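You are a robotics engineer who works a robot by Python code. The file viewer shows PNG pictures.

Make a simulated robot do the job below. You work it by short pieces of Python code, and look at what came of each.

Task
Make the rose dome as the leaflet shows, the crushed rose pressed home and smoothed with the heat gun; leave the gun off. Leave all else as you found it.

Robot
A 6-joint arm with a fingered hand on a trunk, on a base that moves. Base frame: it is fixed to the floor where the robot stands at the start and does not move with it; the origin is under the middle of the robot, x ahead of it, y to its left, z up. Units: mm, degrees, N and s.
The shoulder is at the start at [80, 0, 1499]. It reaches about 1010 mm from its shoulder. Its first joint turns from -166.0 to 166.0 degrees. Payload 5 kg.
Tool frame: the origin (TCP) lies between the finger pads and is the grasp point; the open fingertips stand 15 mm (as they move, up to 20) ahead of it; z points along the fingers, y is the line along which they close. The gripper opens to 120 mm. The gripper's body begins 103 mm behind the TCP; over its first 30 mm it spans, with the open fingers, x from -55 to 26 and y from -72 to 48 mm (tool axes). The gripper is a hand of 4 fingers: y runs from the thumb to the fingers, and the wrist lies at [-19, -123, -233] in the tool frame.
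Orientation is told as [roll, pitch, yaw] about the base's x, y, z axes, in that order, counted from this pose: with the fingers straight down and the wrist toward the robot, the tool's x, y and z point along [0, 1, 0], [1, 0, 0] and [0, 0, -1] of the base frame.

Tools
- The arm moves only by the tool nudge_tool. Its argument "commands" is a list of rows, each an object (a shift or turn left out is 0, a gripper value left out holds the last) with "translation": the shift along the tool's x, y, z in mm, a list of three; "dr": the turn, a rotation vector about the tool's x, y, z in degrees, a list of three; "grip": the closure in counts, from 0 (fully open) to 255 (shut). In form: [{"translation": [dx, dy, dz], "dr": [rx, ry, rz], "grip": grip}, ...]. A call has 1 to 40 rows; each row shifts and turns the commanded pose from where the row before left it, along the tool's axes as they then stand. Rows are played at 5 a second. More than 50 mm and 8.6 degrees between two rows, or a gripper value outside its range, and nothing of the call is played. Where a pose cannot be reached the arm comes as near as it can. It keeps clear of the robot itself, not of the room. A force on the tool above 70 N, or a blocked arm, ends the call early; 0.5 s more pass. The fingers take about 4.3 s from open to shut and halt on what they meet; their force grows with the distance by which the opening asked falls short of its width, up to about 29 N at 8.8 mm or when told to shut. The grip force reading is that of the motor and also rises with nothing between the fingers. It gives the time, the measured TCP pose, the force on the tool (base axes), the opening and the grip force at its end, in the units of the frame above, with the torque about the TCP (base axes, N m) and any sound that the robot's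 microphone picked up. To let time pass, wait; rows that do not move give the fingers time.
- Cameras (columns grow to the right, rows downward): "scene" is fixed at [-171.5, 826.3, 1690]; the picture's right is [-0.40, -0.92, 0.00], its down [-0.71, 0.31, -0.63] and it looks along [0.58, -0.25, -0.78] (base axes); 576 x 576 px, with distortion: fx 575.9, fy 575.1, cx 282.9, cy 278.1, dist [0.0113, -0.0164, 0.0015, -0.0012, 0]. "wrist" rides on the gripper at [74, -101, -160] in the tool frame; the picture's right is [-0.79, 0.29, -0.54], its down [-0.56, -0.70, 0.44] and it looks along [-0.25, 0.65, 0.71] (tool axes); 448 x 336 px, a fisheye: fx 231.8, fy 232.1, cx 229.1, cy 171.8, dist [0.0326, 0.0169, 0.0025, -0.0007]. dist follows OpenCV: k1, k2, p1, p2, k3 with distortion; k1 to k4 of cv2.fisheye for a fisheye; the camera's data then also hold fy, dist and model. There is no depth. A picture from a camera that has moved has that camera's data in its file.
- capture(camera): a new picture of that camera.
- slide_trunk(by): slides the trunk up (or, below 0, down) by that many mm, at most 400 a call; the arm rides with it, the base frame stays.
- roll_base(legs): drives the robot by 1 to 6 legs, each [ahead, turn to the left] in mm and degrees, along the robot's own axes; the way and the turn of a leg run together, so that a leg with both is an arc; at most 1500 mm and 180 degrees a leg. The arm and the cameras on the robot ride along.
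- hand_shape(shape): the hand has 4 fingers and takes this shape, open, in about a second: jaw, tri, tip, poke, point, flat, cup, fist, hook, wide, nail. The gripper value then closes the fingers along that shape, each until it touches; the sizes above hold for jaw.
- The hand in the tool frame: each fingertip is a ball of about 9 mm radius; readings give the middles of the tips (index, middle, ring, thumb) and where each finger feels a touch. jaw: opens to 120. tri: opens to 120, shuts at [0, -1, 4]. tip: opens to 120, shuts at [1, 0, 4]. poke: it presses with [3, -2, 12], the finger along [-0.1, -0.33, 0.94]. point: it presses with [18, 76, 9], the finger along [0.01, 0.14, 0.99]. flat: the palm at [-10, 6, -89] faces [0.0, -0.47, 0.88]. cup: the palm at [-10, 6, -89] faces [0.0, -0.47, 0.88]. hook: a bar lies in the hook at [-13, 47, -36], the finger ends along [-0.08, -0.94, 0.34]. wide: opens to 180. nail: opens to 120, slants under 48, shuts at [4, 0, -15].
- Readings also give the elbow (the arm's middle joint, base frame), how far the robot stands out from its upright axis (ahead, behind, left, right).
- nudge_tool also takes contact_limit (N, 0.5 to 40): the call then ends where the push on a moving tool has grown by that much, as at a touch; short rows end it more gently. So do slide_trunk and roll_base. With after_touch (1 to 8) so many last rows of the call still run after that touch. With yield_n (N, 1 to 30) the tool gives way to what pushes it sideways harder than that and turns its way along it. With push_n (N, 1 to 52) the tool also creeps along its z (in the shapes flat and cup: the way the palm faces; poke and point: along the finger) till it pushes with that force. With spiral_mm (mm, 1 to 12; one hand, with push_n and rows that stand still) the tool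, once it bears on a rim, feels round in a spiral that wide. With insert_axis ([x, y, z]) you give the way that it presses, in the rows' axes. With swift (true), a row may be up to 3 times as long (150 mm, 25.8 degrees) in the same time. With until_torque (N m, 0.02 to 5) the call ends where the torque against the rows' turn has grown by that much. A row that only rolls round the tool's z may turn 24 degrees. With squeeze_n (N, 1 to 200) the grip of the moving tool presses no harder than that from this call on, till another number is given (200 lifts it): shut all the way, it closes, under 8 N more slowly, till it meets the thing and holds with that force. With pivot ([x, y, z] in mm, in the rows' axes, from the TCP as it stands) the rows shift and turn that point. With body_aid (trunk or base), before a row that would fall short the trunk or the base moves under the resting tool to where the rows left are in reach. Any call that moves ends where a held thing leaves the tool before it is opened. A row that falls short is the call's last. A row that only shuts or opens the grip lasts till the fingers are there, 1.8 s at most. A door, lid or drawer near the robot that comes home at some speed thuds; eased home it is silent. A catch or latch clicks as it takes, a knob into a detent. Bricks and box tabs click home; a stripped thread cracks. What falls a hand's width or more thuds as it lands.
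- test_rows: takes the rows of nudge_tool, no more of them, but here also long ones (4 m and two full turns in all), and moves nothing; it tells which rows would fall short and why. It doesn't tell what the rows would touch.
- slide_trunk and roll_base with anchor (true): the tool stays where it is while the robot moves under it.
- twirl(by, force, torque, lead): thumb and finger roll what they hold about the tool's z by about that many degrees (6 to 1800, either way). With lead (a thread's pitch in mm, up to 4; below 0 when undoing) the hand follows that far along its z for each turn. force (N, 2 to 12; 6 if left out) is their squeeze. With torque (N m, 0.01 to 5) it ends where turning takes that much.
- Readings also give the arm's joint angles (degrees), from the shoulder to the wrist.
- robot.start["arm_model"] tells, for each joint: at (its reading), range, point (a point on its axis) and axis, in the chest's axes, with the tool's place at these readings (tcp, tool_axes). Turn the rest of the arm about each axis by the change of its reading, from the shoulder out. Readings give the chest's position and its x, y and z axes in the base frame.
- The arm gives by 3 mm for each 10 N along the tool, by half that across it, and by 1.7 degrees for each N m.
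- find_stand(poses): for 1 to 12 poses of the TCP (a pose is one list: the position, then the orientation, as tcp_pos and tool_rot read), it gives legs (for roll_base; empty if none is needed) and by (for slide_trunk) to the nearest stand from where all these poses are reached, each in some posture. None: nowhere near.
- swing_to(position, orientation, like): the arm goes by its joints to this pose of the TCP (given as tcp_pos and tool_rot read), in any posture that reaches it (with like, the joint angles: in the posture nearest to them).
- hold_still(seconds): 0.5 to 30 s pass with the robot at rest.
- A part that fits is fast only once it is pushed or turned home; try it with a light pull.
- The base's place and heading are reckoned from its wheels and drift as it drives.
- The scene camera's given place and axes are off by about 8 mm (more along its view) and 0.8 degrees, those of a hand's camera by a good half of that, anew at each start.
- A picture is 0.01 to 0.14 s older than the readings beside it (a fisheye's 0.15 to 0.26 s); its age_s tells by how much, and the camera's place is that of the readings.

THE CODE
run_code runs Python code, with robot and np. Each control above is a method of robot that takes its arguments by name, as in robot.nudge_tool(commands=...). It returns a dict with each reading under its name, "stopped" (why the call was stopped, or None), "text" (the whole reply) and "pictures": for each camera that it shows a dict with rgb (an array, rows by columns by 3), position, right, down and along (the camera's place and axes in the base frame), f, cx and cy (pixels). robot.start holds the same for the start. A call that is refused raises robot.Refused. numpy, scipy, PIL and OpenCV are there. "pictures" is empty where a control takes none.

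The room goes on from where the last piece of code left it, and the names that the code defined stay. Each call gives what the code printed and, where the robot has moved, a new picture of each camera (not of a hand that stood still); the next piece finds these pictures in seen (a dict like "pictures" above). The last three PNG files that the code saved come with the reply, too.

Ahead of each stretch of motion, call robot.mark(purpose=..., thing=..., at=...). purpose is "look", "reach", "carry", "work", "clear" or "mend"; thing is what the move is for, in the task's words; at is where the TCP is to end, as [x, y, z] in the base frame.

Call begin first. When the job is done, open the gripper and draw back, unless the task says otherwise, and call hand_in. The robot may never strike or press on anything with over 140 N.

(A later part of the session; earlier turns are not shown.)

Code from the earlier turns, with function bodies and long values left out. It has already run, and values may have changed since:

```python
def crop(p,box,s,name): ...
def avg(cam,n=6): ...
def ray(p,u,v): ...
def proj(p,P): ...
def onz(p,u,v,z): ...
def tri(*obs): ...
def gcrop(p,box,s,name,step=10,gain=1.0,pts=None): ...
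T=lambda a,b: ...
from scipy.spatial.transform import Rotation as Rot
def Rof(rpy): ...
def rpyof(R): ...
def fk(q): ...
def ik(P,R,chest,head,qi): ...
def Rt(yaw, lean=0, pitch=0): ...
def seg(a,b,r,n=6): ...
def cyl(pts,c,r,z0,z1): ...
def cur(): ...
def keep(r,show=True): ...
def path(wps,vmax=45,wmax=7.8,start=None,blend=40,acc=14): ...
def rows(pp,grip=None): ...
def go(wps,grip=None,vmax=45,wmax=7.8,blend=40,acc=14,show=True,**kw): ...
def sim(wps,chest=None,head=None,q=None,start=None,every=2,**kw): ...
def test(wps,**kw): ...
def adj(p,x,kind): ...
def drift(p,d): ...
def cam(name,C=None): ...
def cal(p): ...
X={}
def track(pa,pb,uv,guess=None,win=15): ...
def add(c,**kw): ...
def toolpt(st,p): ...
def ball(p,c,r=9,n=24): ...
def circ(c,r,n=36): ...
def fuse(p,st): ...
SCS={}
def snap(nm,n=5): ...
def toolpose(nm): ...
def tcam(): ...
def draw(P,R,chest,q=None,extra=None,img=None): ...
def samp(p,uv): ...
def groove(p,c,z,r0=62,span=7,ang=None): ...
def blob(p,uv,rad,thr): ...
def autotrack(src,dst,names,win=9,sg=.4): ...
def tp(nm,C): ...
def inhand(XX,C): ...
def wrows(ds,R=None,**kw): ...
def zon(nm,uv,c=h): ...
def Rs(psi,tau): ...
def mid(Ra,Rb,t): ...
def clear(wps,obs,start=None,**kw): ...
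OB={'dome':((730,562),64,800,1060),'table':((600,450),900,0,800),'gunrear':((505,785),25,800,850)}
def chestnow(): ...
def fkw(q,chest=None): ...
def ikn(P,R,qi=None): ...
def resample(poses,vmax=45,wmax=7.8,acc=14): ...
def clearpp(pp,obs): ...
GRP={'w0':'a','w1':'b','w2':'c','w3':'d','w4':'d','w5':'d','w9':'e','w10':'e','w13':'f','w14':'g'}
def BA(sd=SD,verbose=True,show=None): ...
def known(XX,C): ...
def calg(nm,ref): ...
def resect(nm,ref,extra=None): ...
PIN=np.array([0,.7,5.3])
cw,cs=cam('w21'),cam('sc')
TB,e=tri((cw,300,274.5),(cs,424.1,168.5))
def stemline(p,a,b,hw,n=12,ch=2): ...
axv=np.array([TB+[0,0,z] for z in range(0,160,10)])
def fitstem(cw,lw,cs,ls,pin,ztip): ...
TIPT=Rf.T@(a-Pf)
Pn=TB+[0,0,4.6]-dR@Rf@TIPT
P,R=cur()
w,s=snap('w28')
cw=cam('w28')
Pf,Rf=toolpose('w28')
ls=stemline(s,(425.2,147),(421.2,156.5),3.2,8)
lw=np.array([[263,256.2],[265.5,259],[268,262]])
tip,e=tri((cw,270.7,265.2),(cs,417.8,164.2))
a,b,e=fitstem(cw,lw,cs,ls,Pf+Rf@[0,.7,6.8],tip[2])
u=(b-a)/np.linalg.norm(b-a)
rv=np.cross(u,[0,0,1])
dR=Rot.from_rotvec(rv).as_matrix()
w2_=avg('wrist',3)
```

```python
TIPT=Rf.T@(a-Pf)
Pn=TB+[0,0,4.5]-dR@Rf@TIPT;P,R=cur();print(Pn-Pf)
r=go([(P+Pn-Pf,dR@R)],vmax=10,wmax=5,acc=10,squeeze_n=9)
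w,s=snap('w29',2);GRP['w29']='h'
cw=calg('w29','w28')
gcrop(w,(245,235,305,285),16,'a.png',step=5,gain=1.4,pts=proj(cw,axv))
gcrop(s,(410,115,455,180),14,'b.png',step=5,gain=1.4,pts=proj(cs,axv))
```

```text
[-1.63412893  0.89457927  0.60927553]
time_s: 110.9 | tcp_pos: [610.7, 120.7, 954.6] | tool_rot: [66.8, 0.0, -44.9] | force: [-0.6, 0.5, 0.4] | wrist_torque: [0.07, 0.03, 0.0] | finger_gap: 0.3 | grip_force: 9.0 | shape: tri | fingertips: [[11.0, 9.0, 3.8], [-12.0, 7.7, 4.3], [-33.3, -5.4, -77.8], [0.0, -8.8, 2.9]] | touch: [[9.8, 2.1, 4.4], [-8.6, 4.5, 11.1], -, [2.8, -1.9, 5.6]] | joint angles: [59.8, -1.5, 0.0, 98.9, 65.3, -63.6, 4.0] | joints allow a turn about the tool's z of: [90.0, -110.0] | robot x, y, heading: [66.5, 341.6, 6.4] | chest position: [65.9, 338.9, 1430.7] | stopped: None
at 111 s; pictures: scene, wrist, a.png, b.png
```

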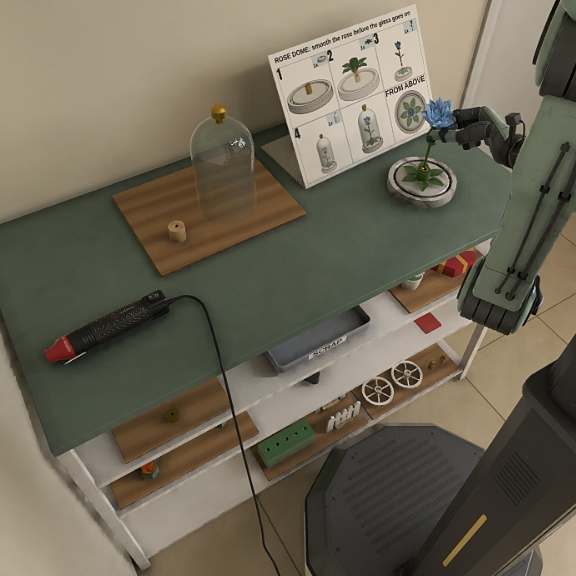

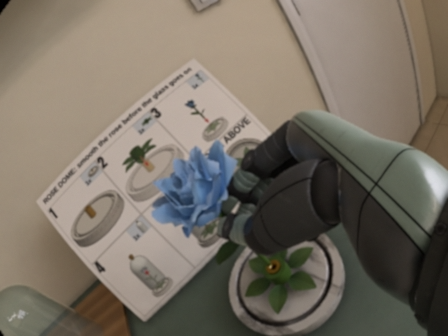

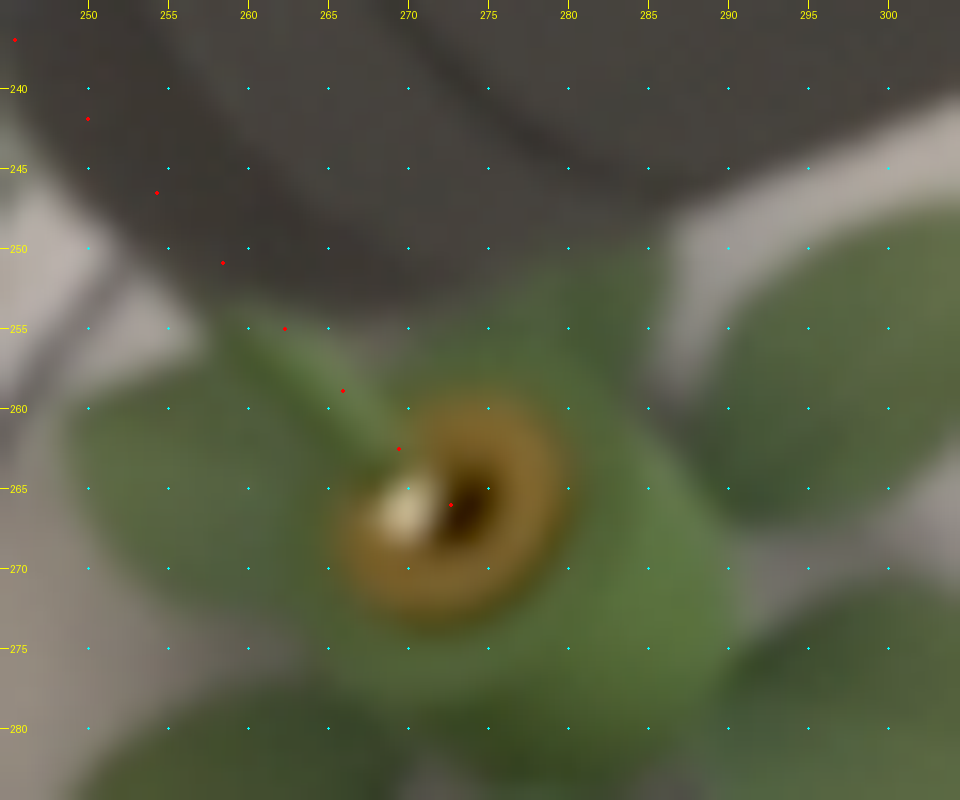

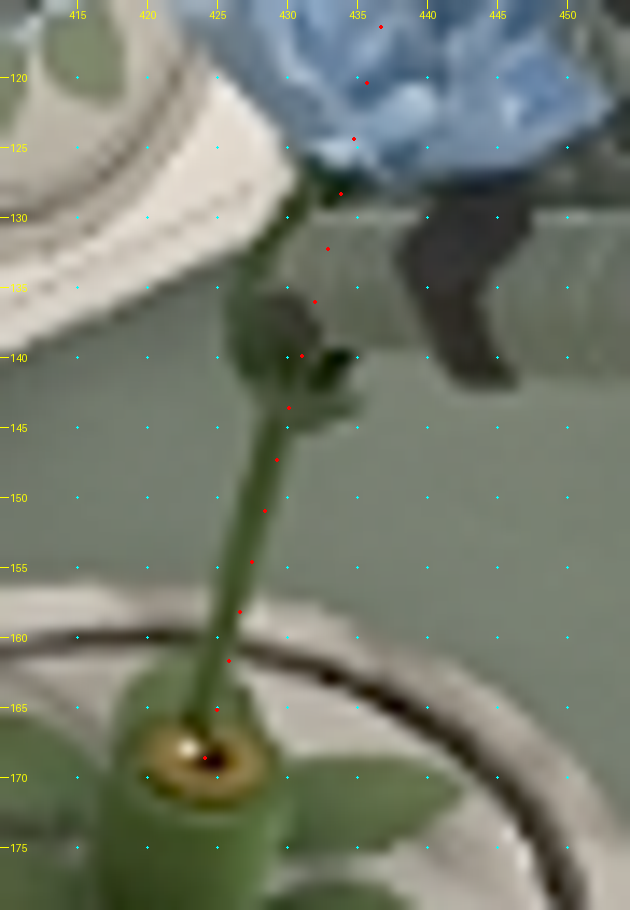

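```python
add('w29',tube=(272.8,266.3,.1));autotrack('w28','w29',['d4','r4','lTL','lTR'],win=13)
resect('w29','w28');cw=cam('w29');Pf,Rf=toolpose('w29')
ls=stemline(s,(428.2,148),(425.7,157),3.2,8);lw=np.array([[262,256],[265,259.2],[268,262.3]])
a,b,e=fitstem(cw,lw,cs,ls,Pf+Rf@[0,.7,6.8],853);print(a,b,e)
c=TB-a;c[2]=0;c+=np.array([-.4,-.4,0]);print(c);assert np.linalg.norm(c)<5
robot.mark(purpose="work",thing="crushed rose",at=[608,119,923])
r=keep(robot.nudge_tool(commands=wrows([c+[0,0,-1],(0,0,-2),(0,0,-2),(0,0,-2),(0,0,-2),(0,0,-3),(0,0,-3),(0,0,-3),(0,0,-3),(0,0,-2)],Rf),contact_limit=2.5))
w,s=snap('w30',2);GRP['w30']='h'
gcrop(w,(150,140,340,320),5.5,'a.png',step=10,gain=1.4)
gcrop(s,(405,105,460,185),12,'b.png',step=5,gain=1.4,pts=proj(cs,axv))
```

```text
d4 [131.1 255.2] [130.7 256.7]
r4 [146.6 270.9] [146.4 272. ]
lTL [ 36.3 198.9] [ 36.  201.6]
lTR [193.9  57.2] [192.1  57.9]
resect [ 1.27 -1.    0.25  0.1   0.04  0.38] 1.6
[620.44917891 125.12157873 853.        ] [616.55217693 124.00222987 952.26837593] [ 0.1  0.1 -0.1  0.1  0.4  0.   0.3  0.2  0.5  0.1 -1.3  0.5  0.6]
[-3.64917891 -1.62157873  0.        ]
time_s: 113.4 | tcp_pos: [607.9, 119.5, 931.0] | tool_rot: [67.1, -0.1, -44.8] | force: [-1.0, 0.5, 0.1] | wrist_torque: [0.02, -0.03, 0.01] | finger_gap: 0.3 | grip_force: 9.0 | shape: tri | fingertips: [[11.0, 9.3, 5.0], [-12.0, 7.7, 4.3], [-33.3, -5.4, -77.8], [0.0, -8.8, 2.9]] | touch: [[10.3, 1.4, 3.7], [-9.4, 4.2, 11.9], -, [3.2, -1.8, 5.5]] | joint angles: [60.3, -1.4, 0.0, 94.9, 67.5, -62.6, -0.4] | joints allow a turn about the tool's z of: [100.0, -100.0] | robot x, y, heading: [66.5, 341.6, 6.4] | chest position: [65.8, 339.1, 1430.7] | stopped: None
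at 113 s; pictures: scene, wrist, a.png, b.png
```

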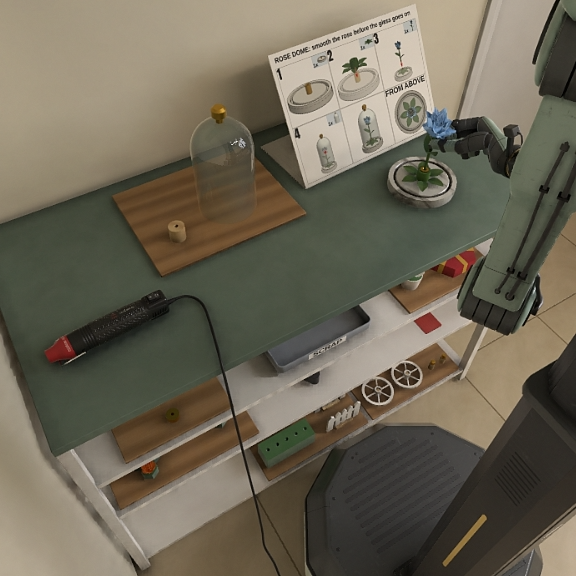

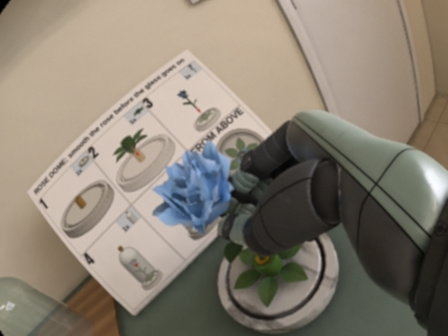

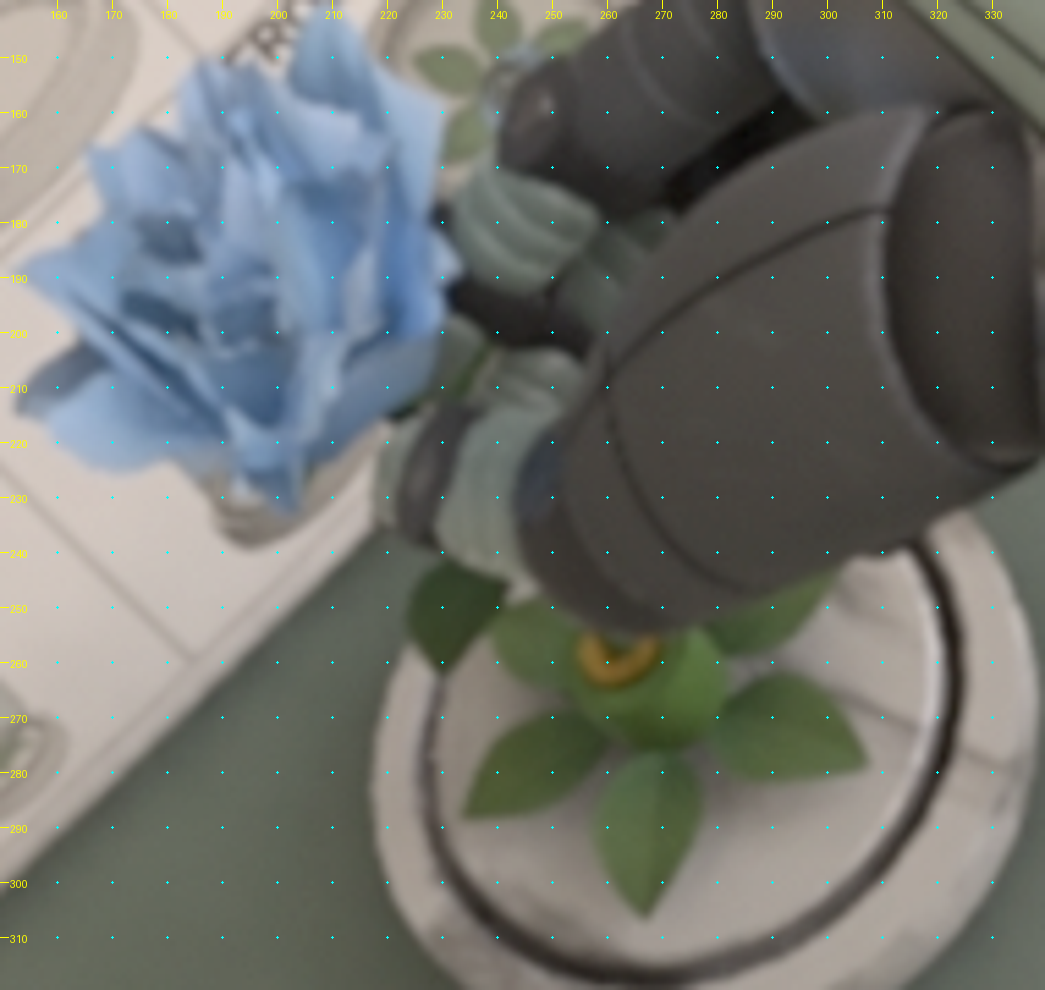

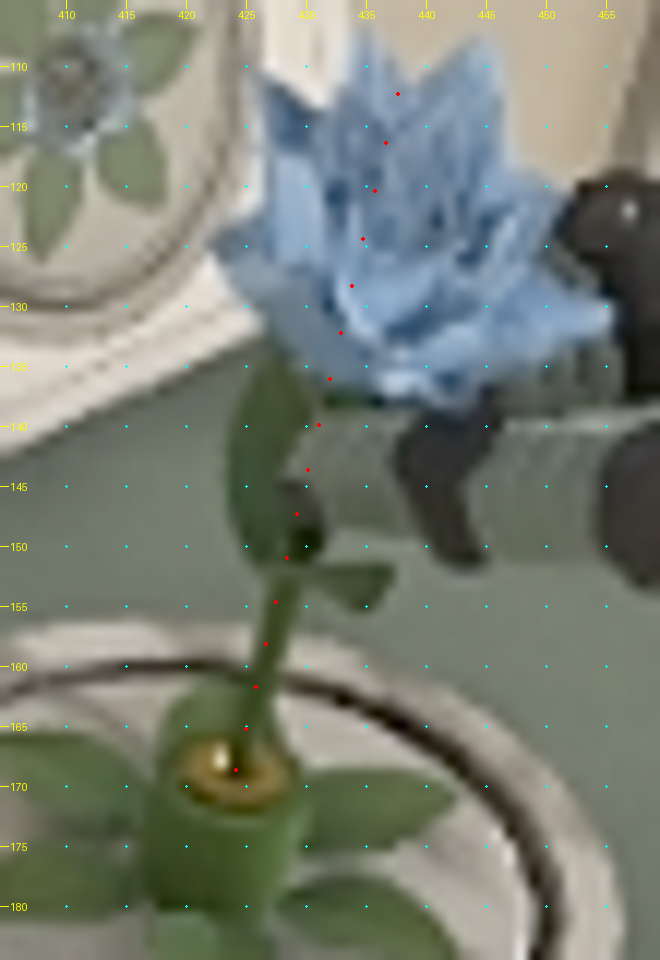

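```python
r=keep(robot.nudge_tool(commands=wrows([(1.3,.6,-1.5),(1.1,.6,-1.5),(0,0,-1.5),(0,0,-1)]+[(0,0,-.8)]*11,Rf),contact_limit=10))
w,s=snap('w31',3);GRP['w31']='h'
gcrop(w,(150,140,340,320),5.5,'a.png',step=10,gain=1.4)
gcrop(s,(405,105,460,185),12,'b.png',step=5,gain=1.4,pts=proj(cs,axv))
```

```text
time_s: 116.8 | tcp_pos: [609.2, 119.3, 922.5] | tool_rot: [67.1, -0.3, -44.9] | force: [-0.5, -1.1, 9.1] | wrist_torque: [0.06, -0.05, -0.01] | finger_gap: 0.0 | grip_force: 8.6 | shape: tri | fingertips: [[11.0, 9.3, 5.0], [-12.0, 7.7, 4.3], [-33.3, -5.4, -77.8], [2.2, -8.5, 4.6]] | touch: [[10.2, 2.9, 5.1], [-7.7, 3.8, 12.7], -, [4.5, -2.1, 7.2]] | joint angles: [60.0, -1.1, 0.0, 92.7, 68.6, -61.5, -2.4] | joints allow a turn about the tool's z of: [110.0, -90.0] | robot x, y, heading: [66.5, 341.6, 6.4] | chest position: [64.1, 338.3, 1429.4] | heard: snap | stopped: None
at 117 s; pictures: scene, wrist, a.png, b.png
```

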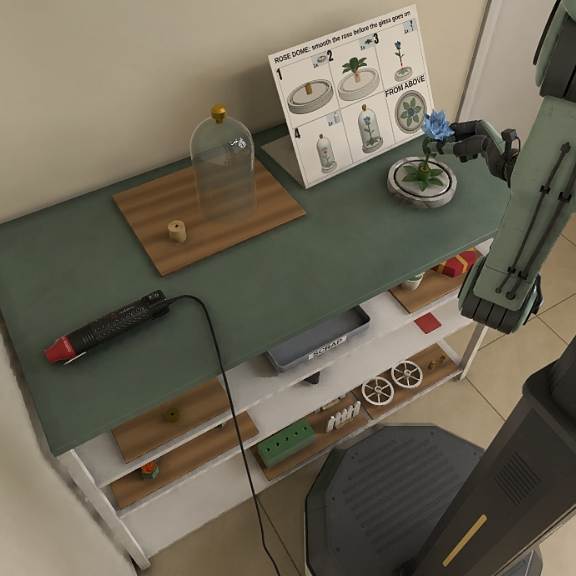

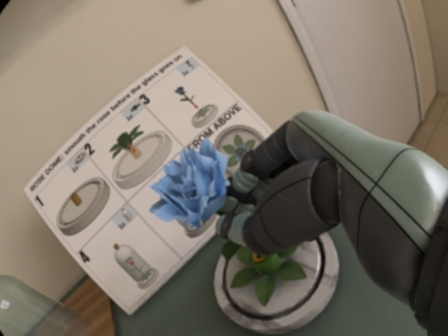

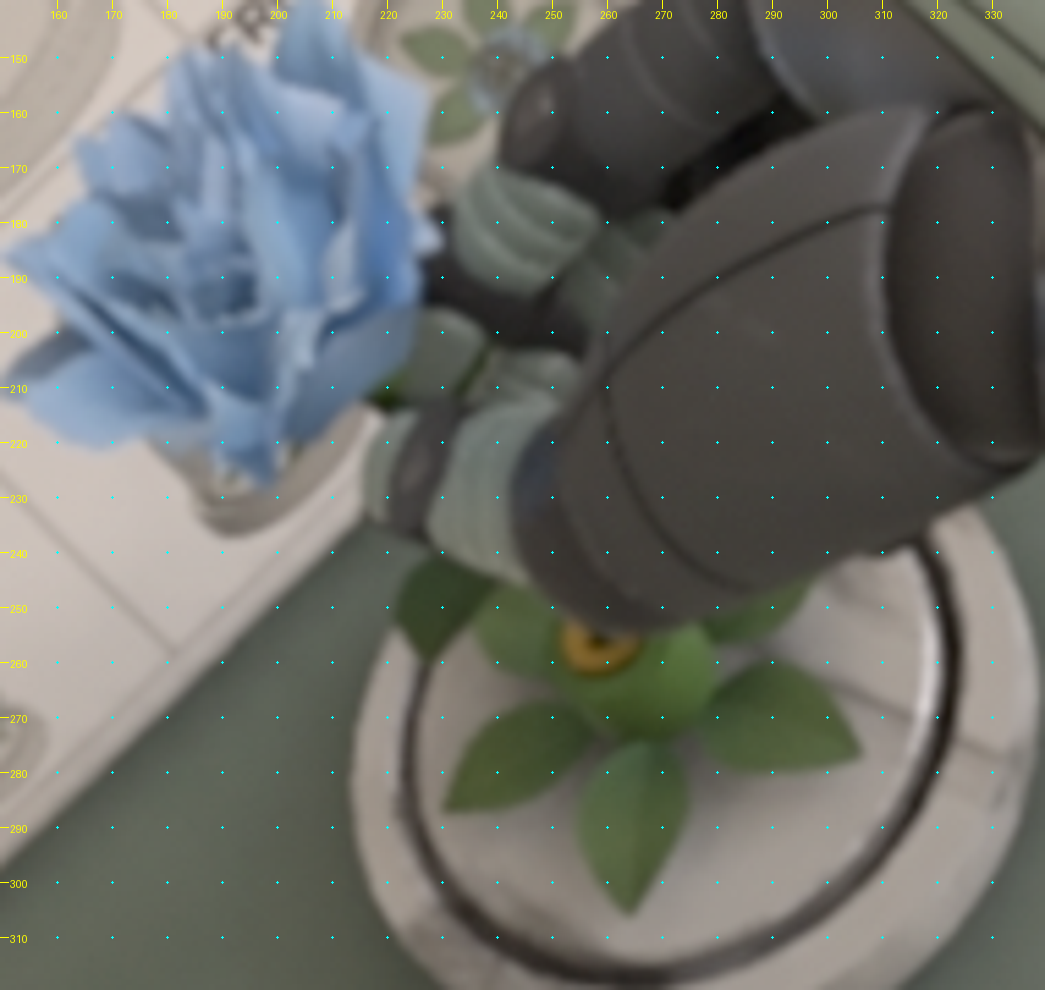

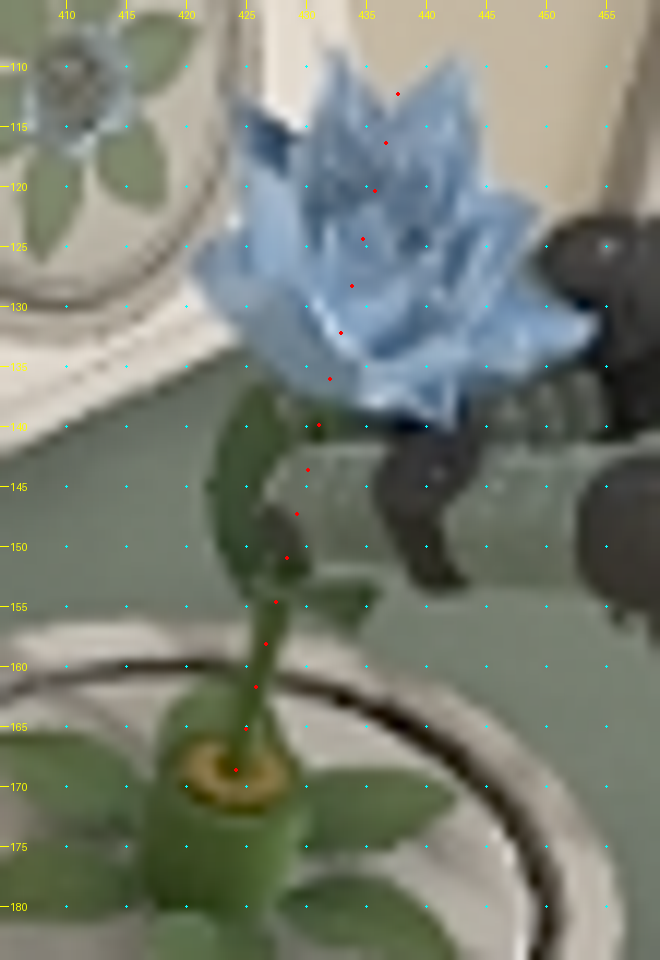

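```python
robot.mark(purpose="clear",thing="crushed rose",at=[568,78,935])
r=keep(robot.nudge_tool(commands=wrows([(0,0,1.5),(0,0,1.5)],Rf)+[{'grip':218},{},{}]))
w,s=snap('w32',3);GRP['w32']='h'
print('bloom shift in scene',np.array(track(SCS['w31'],s,(434,124),win=19))-(434,124))
gcrop(w,(150,140,340,320),5.5,'a.png',step=10,gain=1.4)
gcrop(s,(405,105,460,185),12,'b.png',step=5,gain=1.4,pts=proj(cs,axv))
```

```text
time_s: 118.9 | tcp_pos: [611.2, 120.3, 920.8] | tool_rot: [67.0, -0.1, -44.9] | force: [2.6, -1.5, 2.4] | mean force: [1.2, -0.57, 1.63] | wrist_torque: [0.07, 0.03, -0.06] | finger_gap: 17.1 | grip_force: 0.0 | shape: tri | fingertips: [[10.9, 17.7, 5.1], [-12.1, 17.9, 5.7], [-33.0, -7.5, -65.1], [0.8, -17.7, 5.3]] | touch: [-, -, -, [-6.6, -26.1, 6.2]] | joint angles: [59.8, -1.2, 0.0, 92.9, 68.2, -61.4, -1.9] | joints allow a turn about the tool's z of: [100.0, -90.0] | robot x, y, heading: [66.5, 341.6, 6.4] | chest position: [65.6, 338.5, 1429.8] | stopped: None
bloom shift in scene [0.08 0.04]
at 119 s; pictures: scene, wrist, a.png, b.png
```

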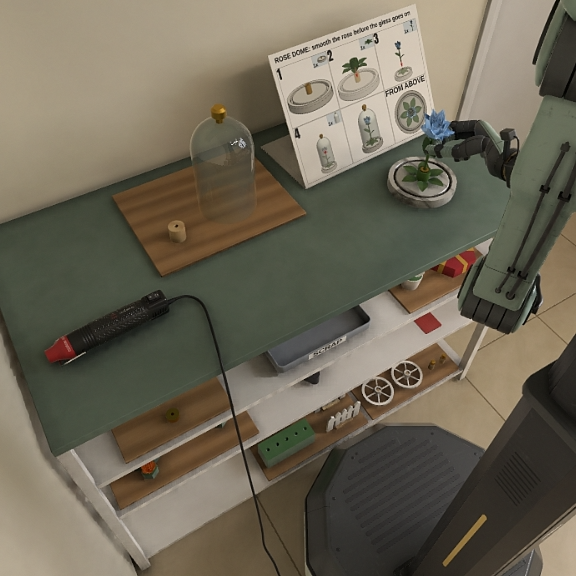

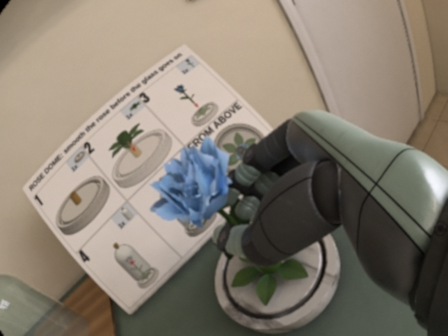

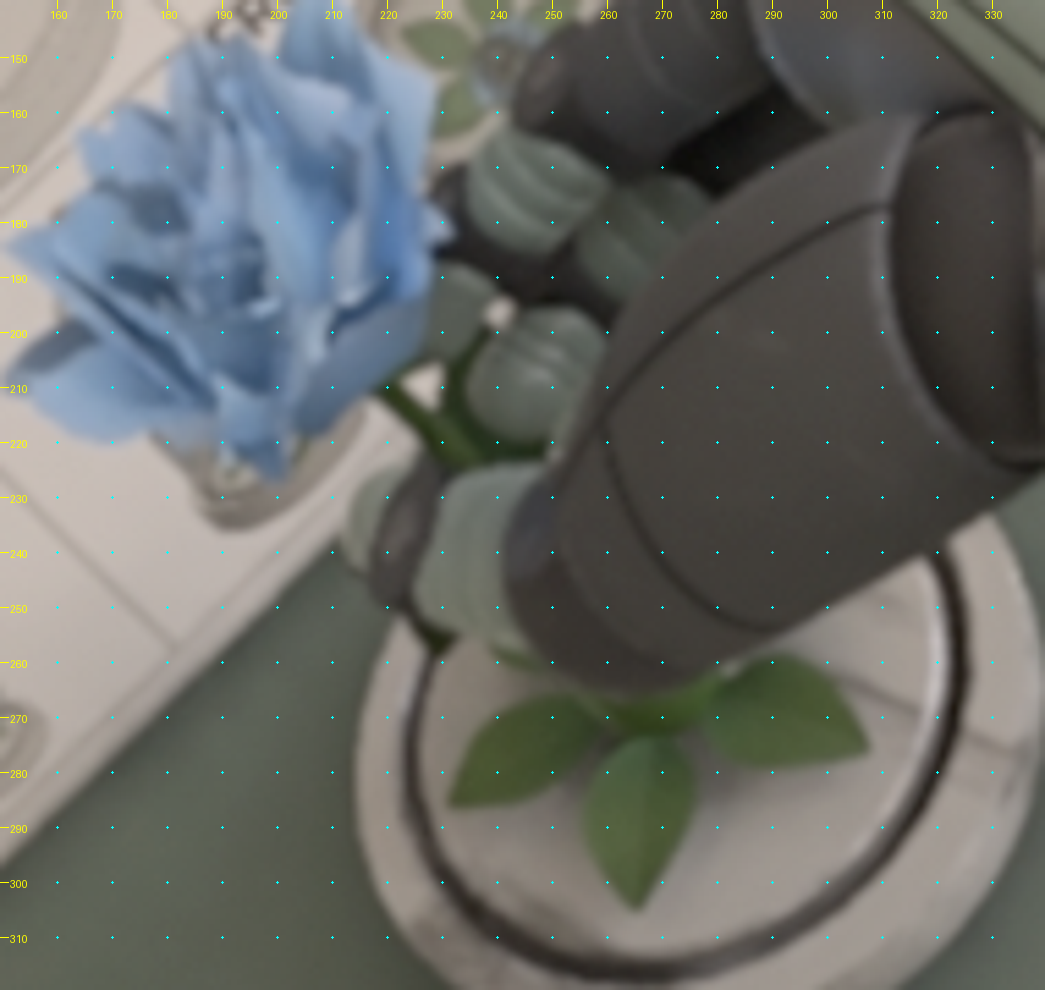

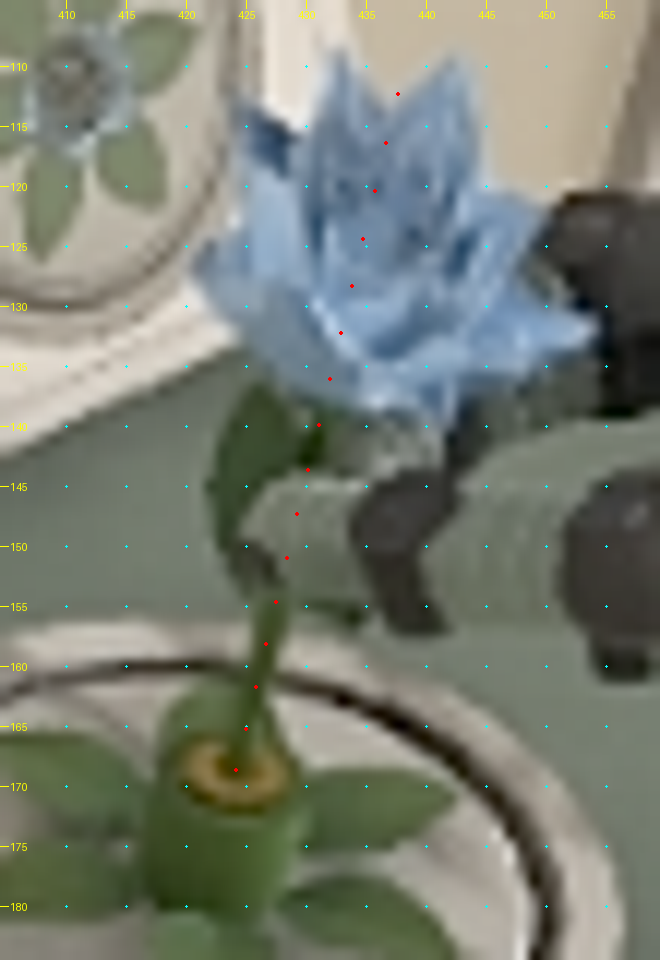

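```python
bk=-np.array([np.cos(np.radians(45)),np.sin(np.radians(45)),0]);rt=np.array([.707,-.707,0]);U_=np.array([0,0,1.])
ds=[U_*2.5+rt,U_*2+rt]+[bk*3+U_*.6+rt*.5]+[bk*5+U_*.9+rt*.4]*3+[bk*5+U_*1.3]*7
r=keep(robot.nudge_tool(commands=wrows(ds,Rf),contact_limit=3))
w,s=snap('w33',5);GRP['w33']='h'
print('bloom shift in scene',np.array(track(SCS['w31'],s,(434,124),win=19))-(434,124))
gcrop(w,(120,140,310,320),5.5,'a.png',step=10,gain=1.4)
gcrop(s,(395,100,475,195),10,'b.png',step=5,gain=1.4,pts=proj(cs,axv))
```

```text
time_s: 121.9 | tcp_pos: [576.2, 79.4, 936.2] | tool_rot: [67.0, -0.2, -44.9] | force: [-0.4, -0.7, 0.4] | wrist_torque: [0.0, -0.01, 0.0] | finger_gap: 17.8 | grip_force: 0.0 | shape: tri | fingertips: [[10.9, 17.7, 5.1], [-12.1, 17.9, 5.7], [-33.0, -7.5, -65.1], [0.0, -18.6, 4.7]] | joint angles: [67.6, 0.8, 0.0, 93.5, 68.8, -69.6, -2.5] | joints allow a turn about the tool's z of: [90.0, -90.0] | robot x, y, heading: [66.5, 341.6, 6.4] | chest position: [65.5, 338.6, 1429.8] | stopped: None
bloom shift in scene [0.05 0.03]
at 122 s; pictures: scene, wrist, a.png, b.png
```

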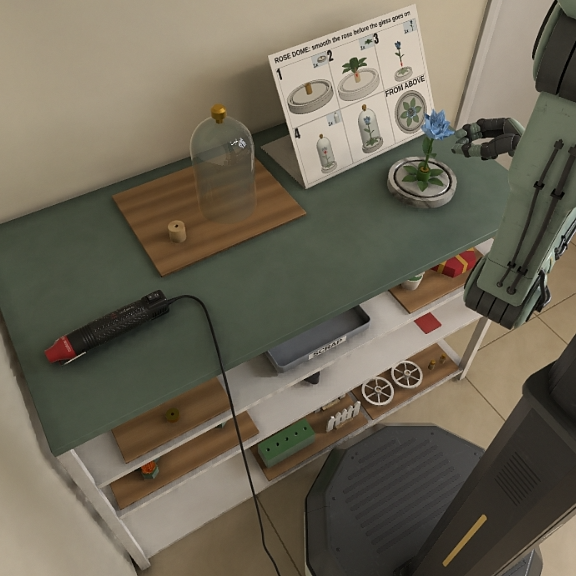

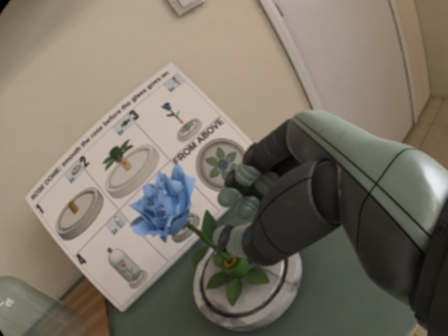

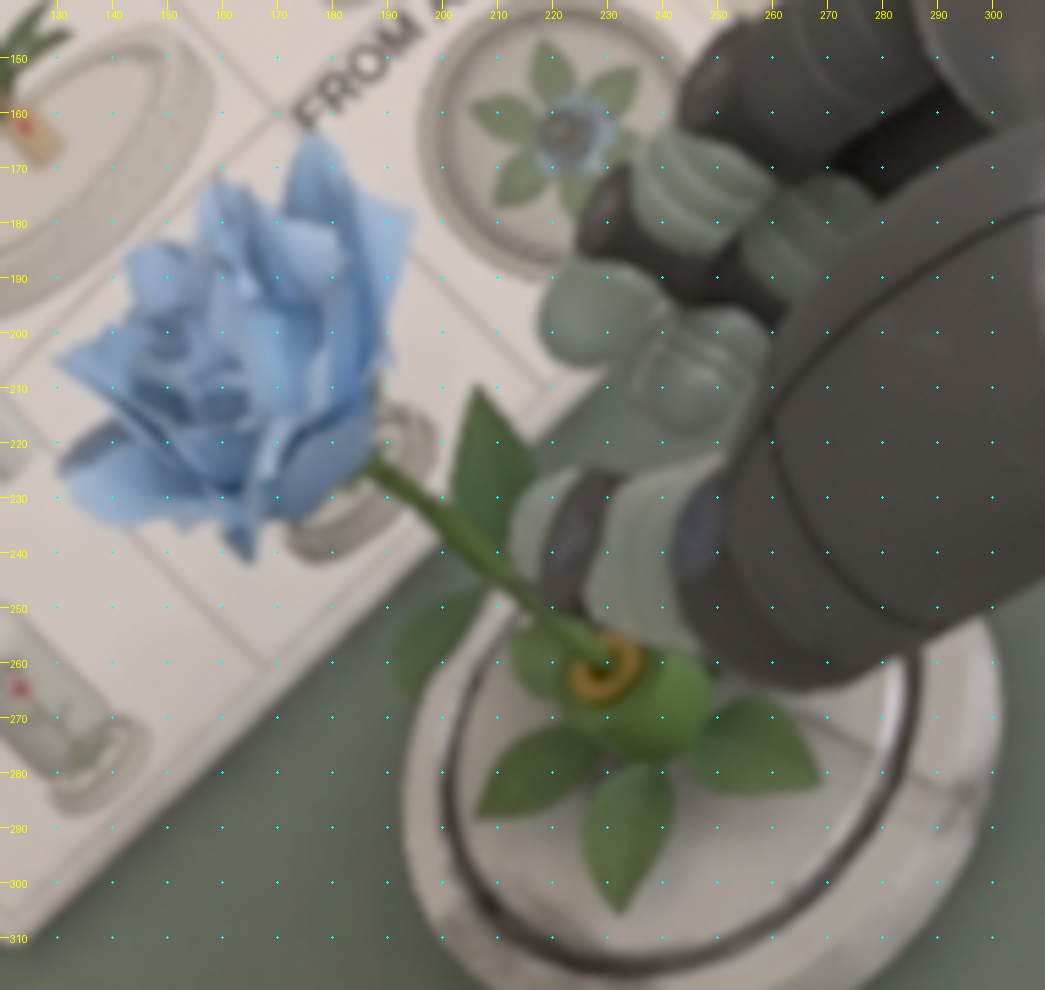

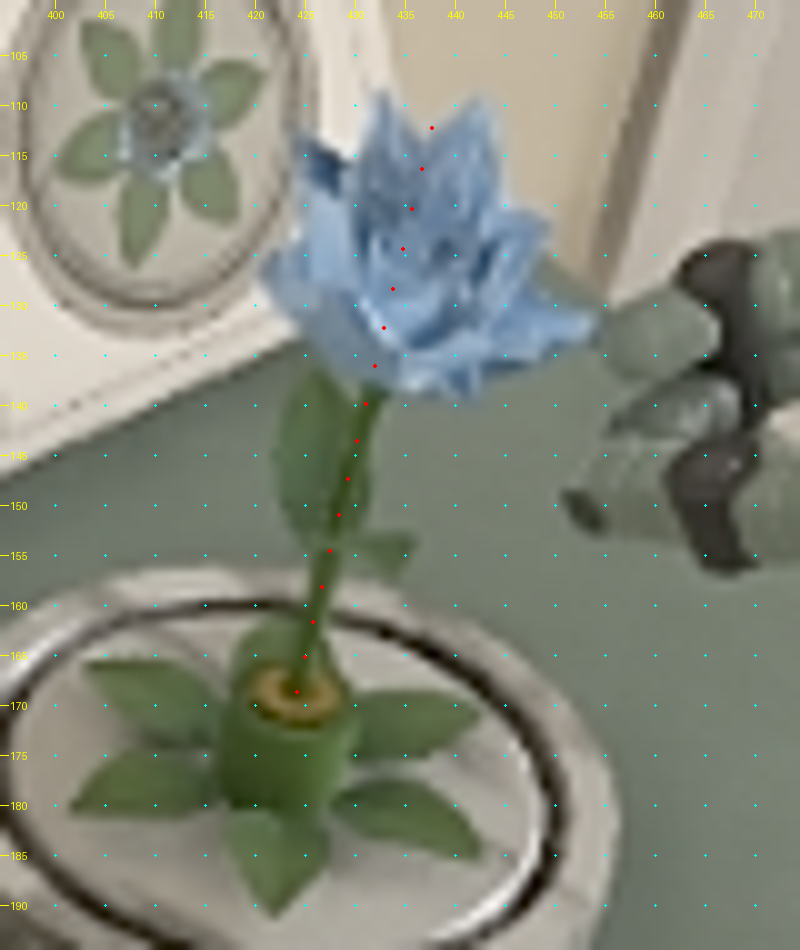

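```python
ROSE0=SCS['w33']
OB['rose']=((617,124),55,820,992)
RK=Rt(9,0)
P,R=cur()
A=[((535,70,1010),mid(R,RK,.3)),((520,330,1040),mid(R,RK,.75)),((505,640,1000),RK),((508,792,935),RK)]
sim(A,blend=90);clearpp(path(A,blend=90)[1:],OB);test(A,blend=90)
gcrop(SCS['w33'],(35,280,205,375),6.5,'a.png',step=10,gain=1.7)
cs=cam('sc')
for n,uv,z in [('noz',(47,356.5),826),('rear',(167,303),822),('mid',(118,327),822),('redback',(71,345),824)]:print(n,onz(cs,*uv,z).round())
```

```text
0 [576.  79. 936.] q [ 67.   1.  93.  69. -69.  -3.] err 0.0 elbow [ 167.  308. 1023.] wrist [ 332.    9. 1009.]
2 [564.  77. 957.] q [ 69.   2.  98.  66. -76.  -3.] err 0.0 elbow [ 170.  300. 1025.] wrist [ 328.   -3. 1045.]
4 [542.  83. 997.] q [ 69.   4. 108.  60. -87.  -6.] err 0.0 elbow [ 177.  285. 1027.] wrist [ 326.   -9. 1118.]
6 [ 531.  143. 1018.] q [ 64.   1. 121.  53. -93.  -7.] err 0.0 elbow [ 169.  310. 1023.] wrist [ 335.   49. 1169.]
8 [ 526.  232. 1029.] q [ 51.  -5. 134.  43. -95.  -6.] err 0.0 elbow [ 147.  346. 1021.] wrist [ 351.  143. 1206.]
10 [ 521.  321. 1035.] q [ 31.  -8. 144.  27. -96.  -2.] err 0.0 elbow [ 125.  356. 1022.] wrist [ 368.  245. 1236.]
12 [ 516.  410. 1030.] q [  7. -10. 147.  10. -94.   7.] err 0.0 elbow [ 112.  348. 1022.] wrist [ 374.  343. 1242.]
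14 [ 512.  499. 1018.] q [-16.  -7. 143.  -6. -96.  18.] err 0.0 elbow [ 135.  343. 1021.] wrist [ 379.  442. 1240.]
16 [ 508.  587. 1006.] q [ -33.    0.  135.  -18. -100.   24.] err 0.0 elbow [ 176.  372. 1023.] wrist [ 384.  542. 1235.]
18 [506. 673. 984.] q [-43.   7. 122. -23. -99.  31.] err 0.0 elbow [ 203.  415. 1031.] wrist [ 388.  635. 1217.]
20 [507. 753. 951.] q [-50.  13. 108. -26. -94.  39.] err 0.0 elbow [ 217.  456. 1042.] wrist [ 389.  715. 1184.]
22 [508. 792. 935.] q [-53.  17. 100. -27. -91.  43.] err 0.0 elbow [ 224.  478. 1051.] wrist [ 390.  754. 1168.]
{'dome': 95, 'table': 116, 'gunrear': 84, 'base': 78, 'rose': 17, 'leaflet': 220}
every row is in reach
fingertips at the last pose, as now bent (base frame): [[523.0, 807.0, 930.0], [527.0, 784.0, 930.0], [505.0, 759.0, 1000.0], [489.0, 790.0, 931.0]]
noz [465. 995. 826.]
rear [499. 768. 822.]
mid [481. 866. 822.]
redback [474. 952. 824.]
at 122 s; pictures: scene, wrist, a.png
```

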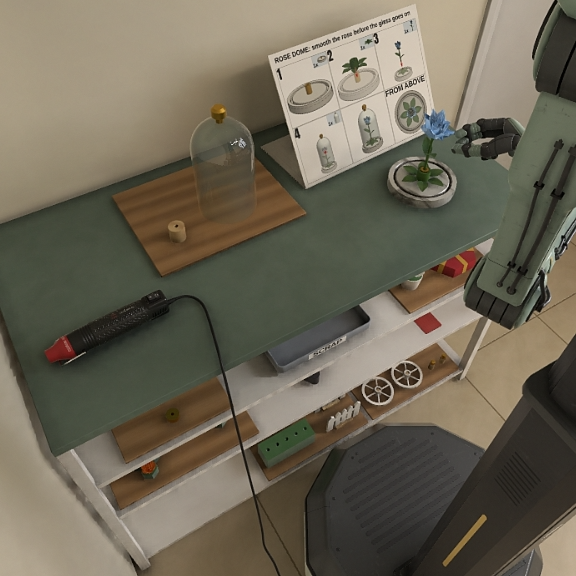

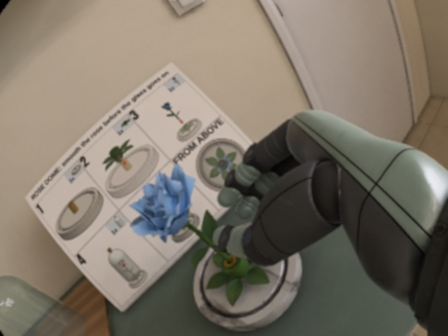

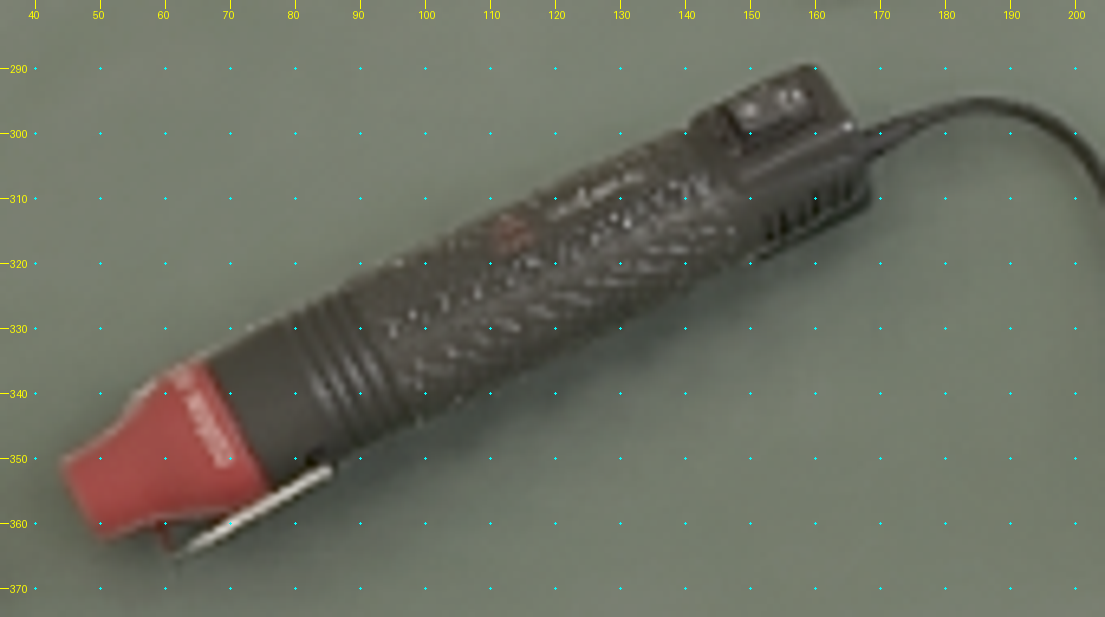

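```python
robot.mark(purpose="reach",thing="heat gun switch",at=[506,793,860])
A=[((520,65,995),mid(R,RK,.35)),((525,330,1010),mid(R,RK,.8)),((510,640,985),RK),((506,792,935),RK)]
clearpp(path(A,blend=90)[2:],OB)
t=robot.test_rows(commands=rows(path(A,blend=90)))['text'];print(t);assert 'every row' in t
r=go(A,blend=90)
r=keep(robot.hand_shape(shape='poke'))
w,s=snap('w34',8);GRP['w34']='i'
gcrop(w,(0,0,448,336),2.6,'a.png',step=50,gain=1.4,pts=proj(cal(w),list(X.values())))
gcrop(w,(20,110,220,290),5.5,'b.png',step=10,gain=1.8)
gcrop(s,(35,200,215,375),6,'c.png',step=10,gain=1.6)
```

```text
{'dome': 89, 'table': 128, 'gunrear': 84, 'base': 92, 'rose': 21, 'leaflet': 225}
every row is in reach
fingertips at the last pose, as now bent (base frame): [[521.0, 807.0, 930.0], [525.0, 784.0, 930.0], [502.0, 759.0, 1000.0], [486.0, 790.0, 931.0]]
time_s: 127.3 | tcp_pos: [504.8, 792.6, 935.2] | tool_rot: [0.0, 0.1, 9.0] | force: [-0.7, -0.4, -0.3] | wrist_torque: [0.03, 0.01, 0.0] | finger_gap: 17.8 | grip_force: 0.1 | shape: tri | fingertips: [[10.9, 17.7, 5.1], [-12.1, 17.9, 5.7], [-33.0, -7.5, -65.1], [0.0, -18.6, 4.7]] | joint angles: [-52.8, 16.4, 0.0, 100.4, -27.5, -91.0, 43.4] | joints allow a turn about the tool's z of: [50.0, -150.0] | robot x, y, heading: [66.5, 341.6, 6.4] | chest position: [65.5, 338.8, 1429.8] | stopped: None
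time_s: 128.9 | tcp_pos: [504.8, 792.2, 935.3] | tool_rot: [0.0, 0.1, 9.1] | force: [-0.1, 0.1, -0.6] | wrist_torque: [0.0, -0.01, -0.01] | finger_gap: 0.0 | grip_force: 0.1 | shape: poke | fingertips: [[3.4, 4.6, 5.7], [-12.3, -3.6, -49.3], [-33.0, -7.0, -62.5], [13.0, -1.0, -44.3]] | joint angles: [-52.8, 16.3, 0.0, 100.5, -27.4, -91.0, 43.4] | robot x, y, heading: [66.5, 341.6, 6.4] | chest position: [65.4, 338.9, 1429.8] | stopped: None
at 129 s; pictures: scene, wrist, a.png, b.png, c.png
```

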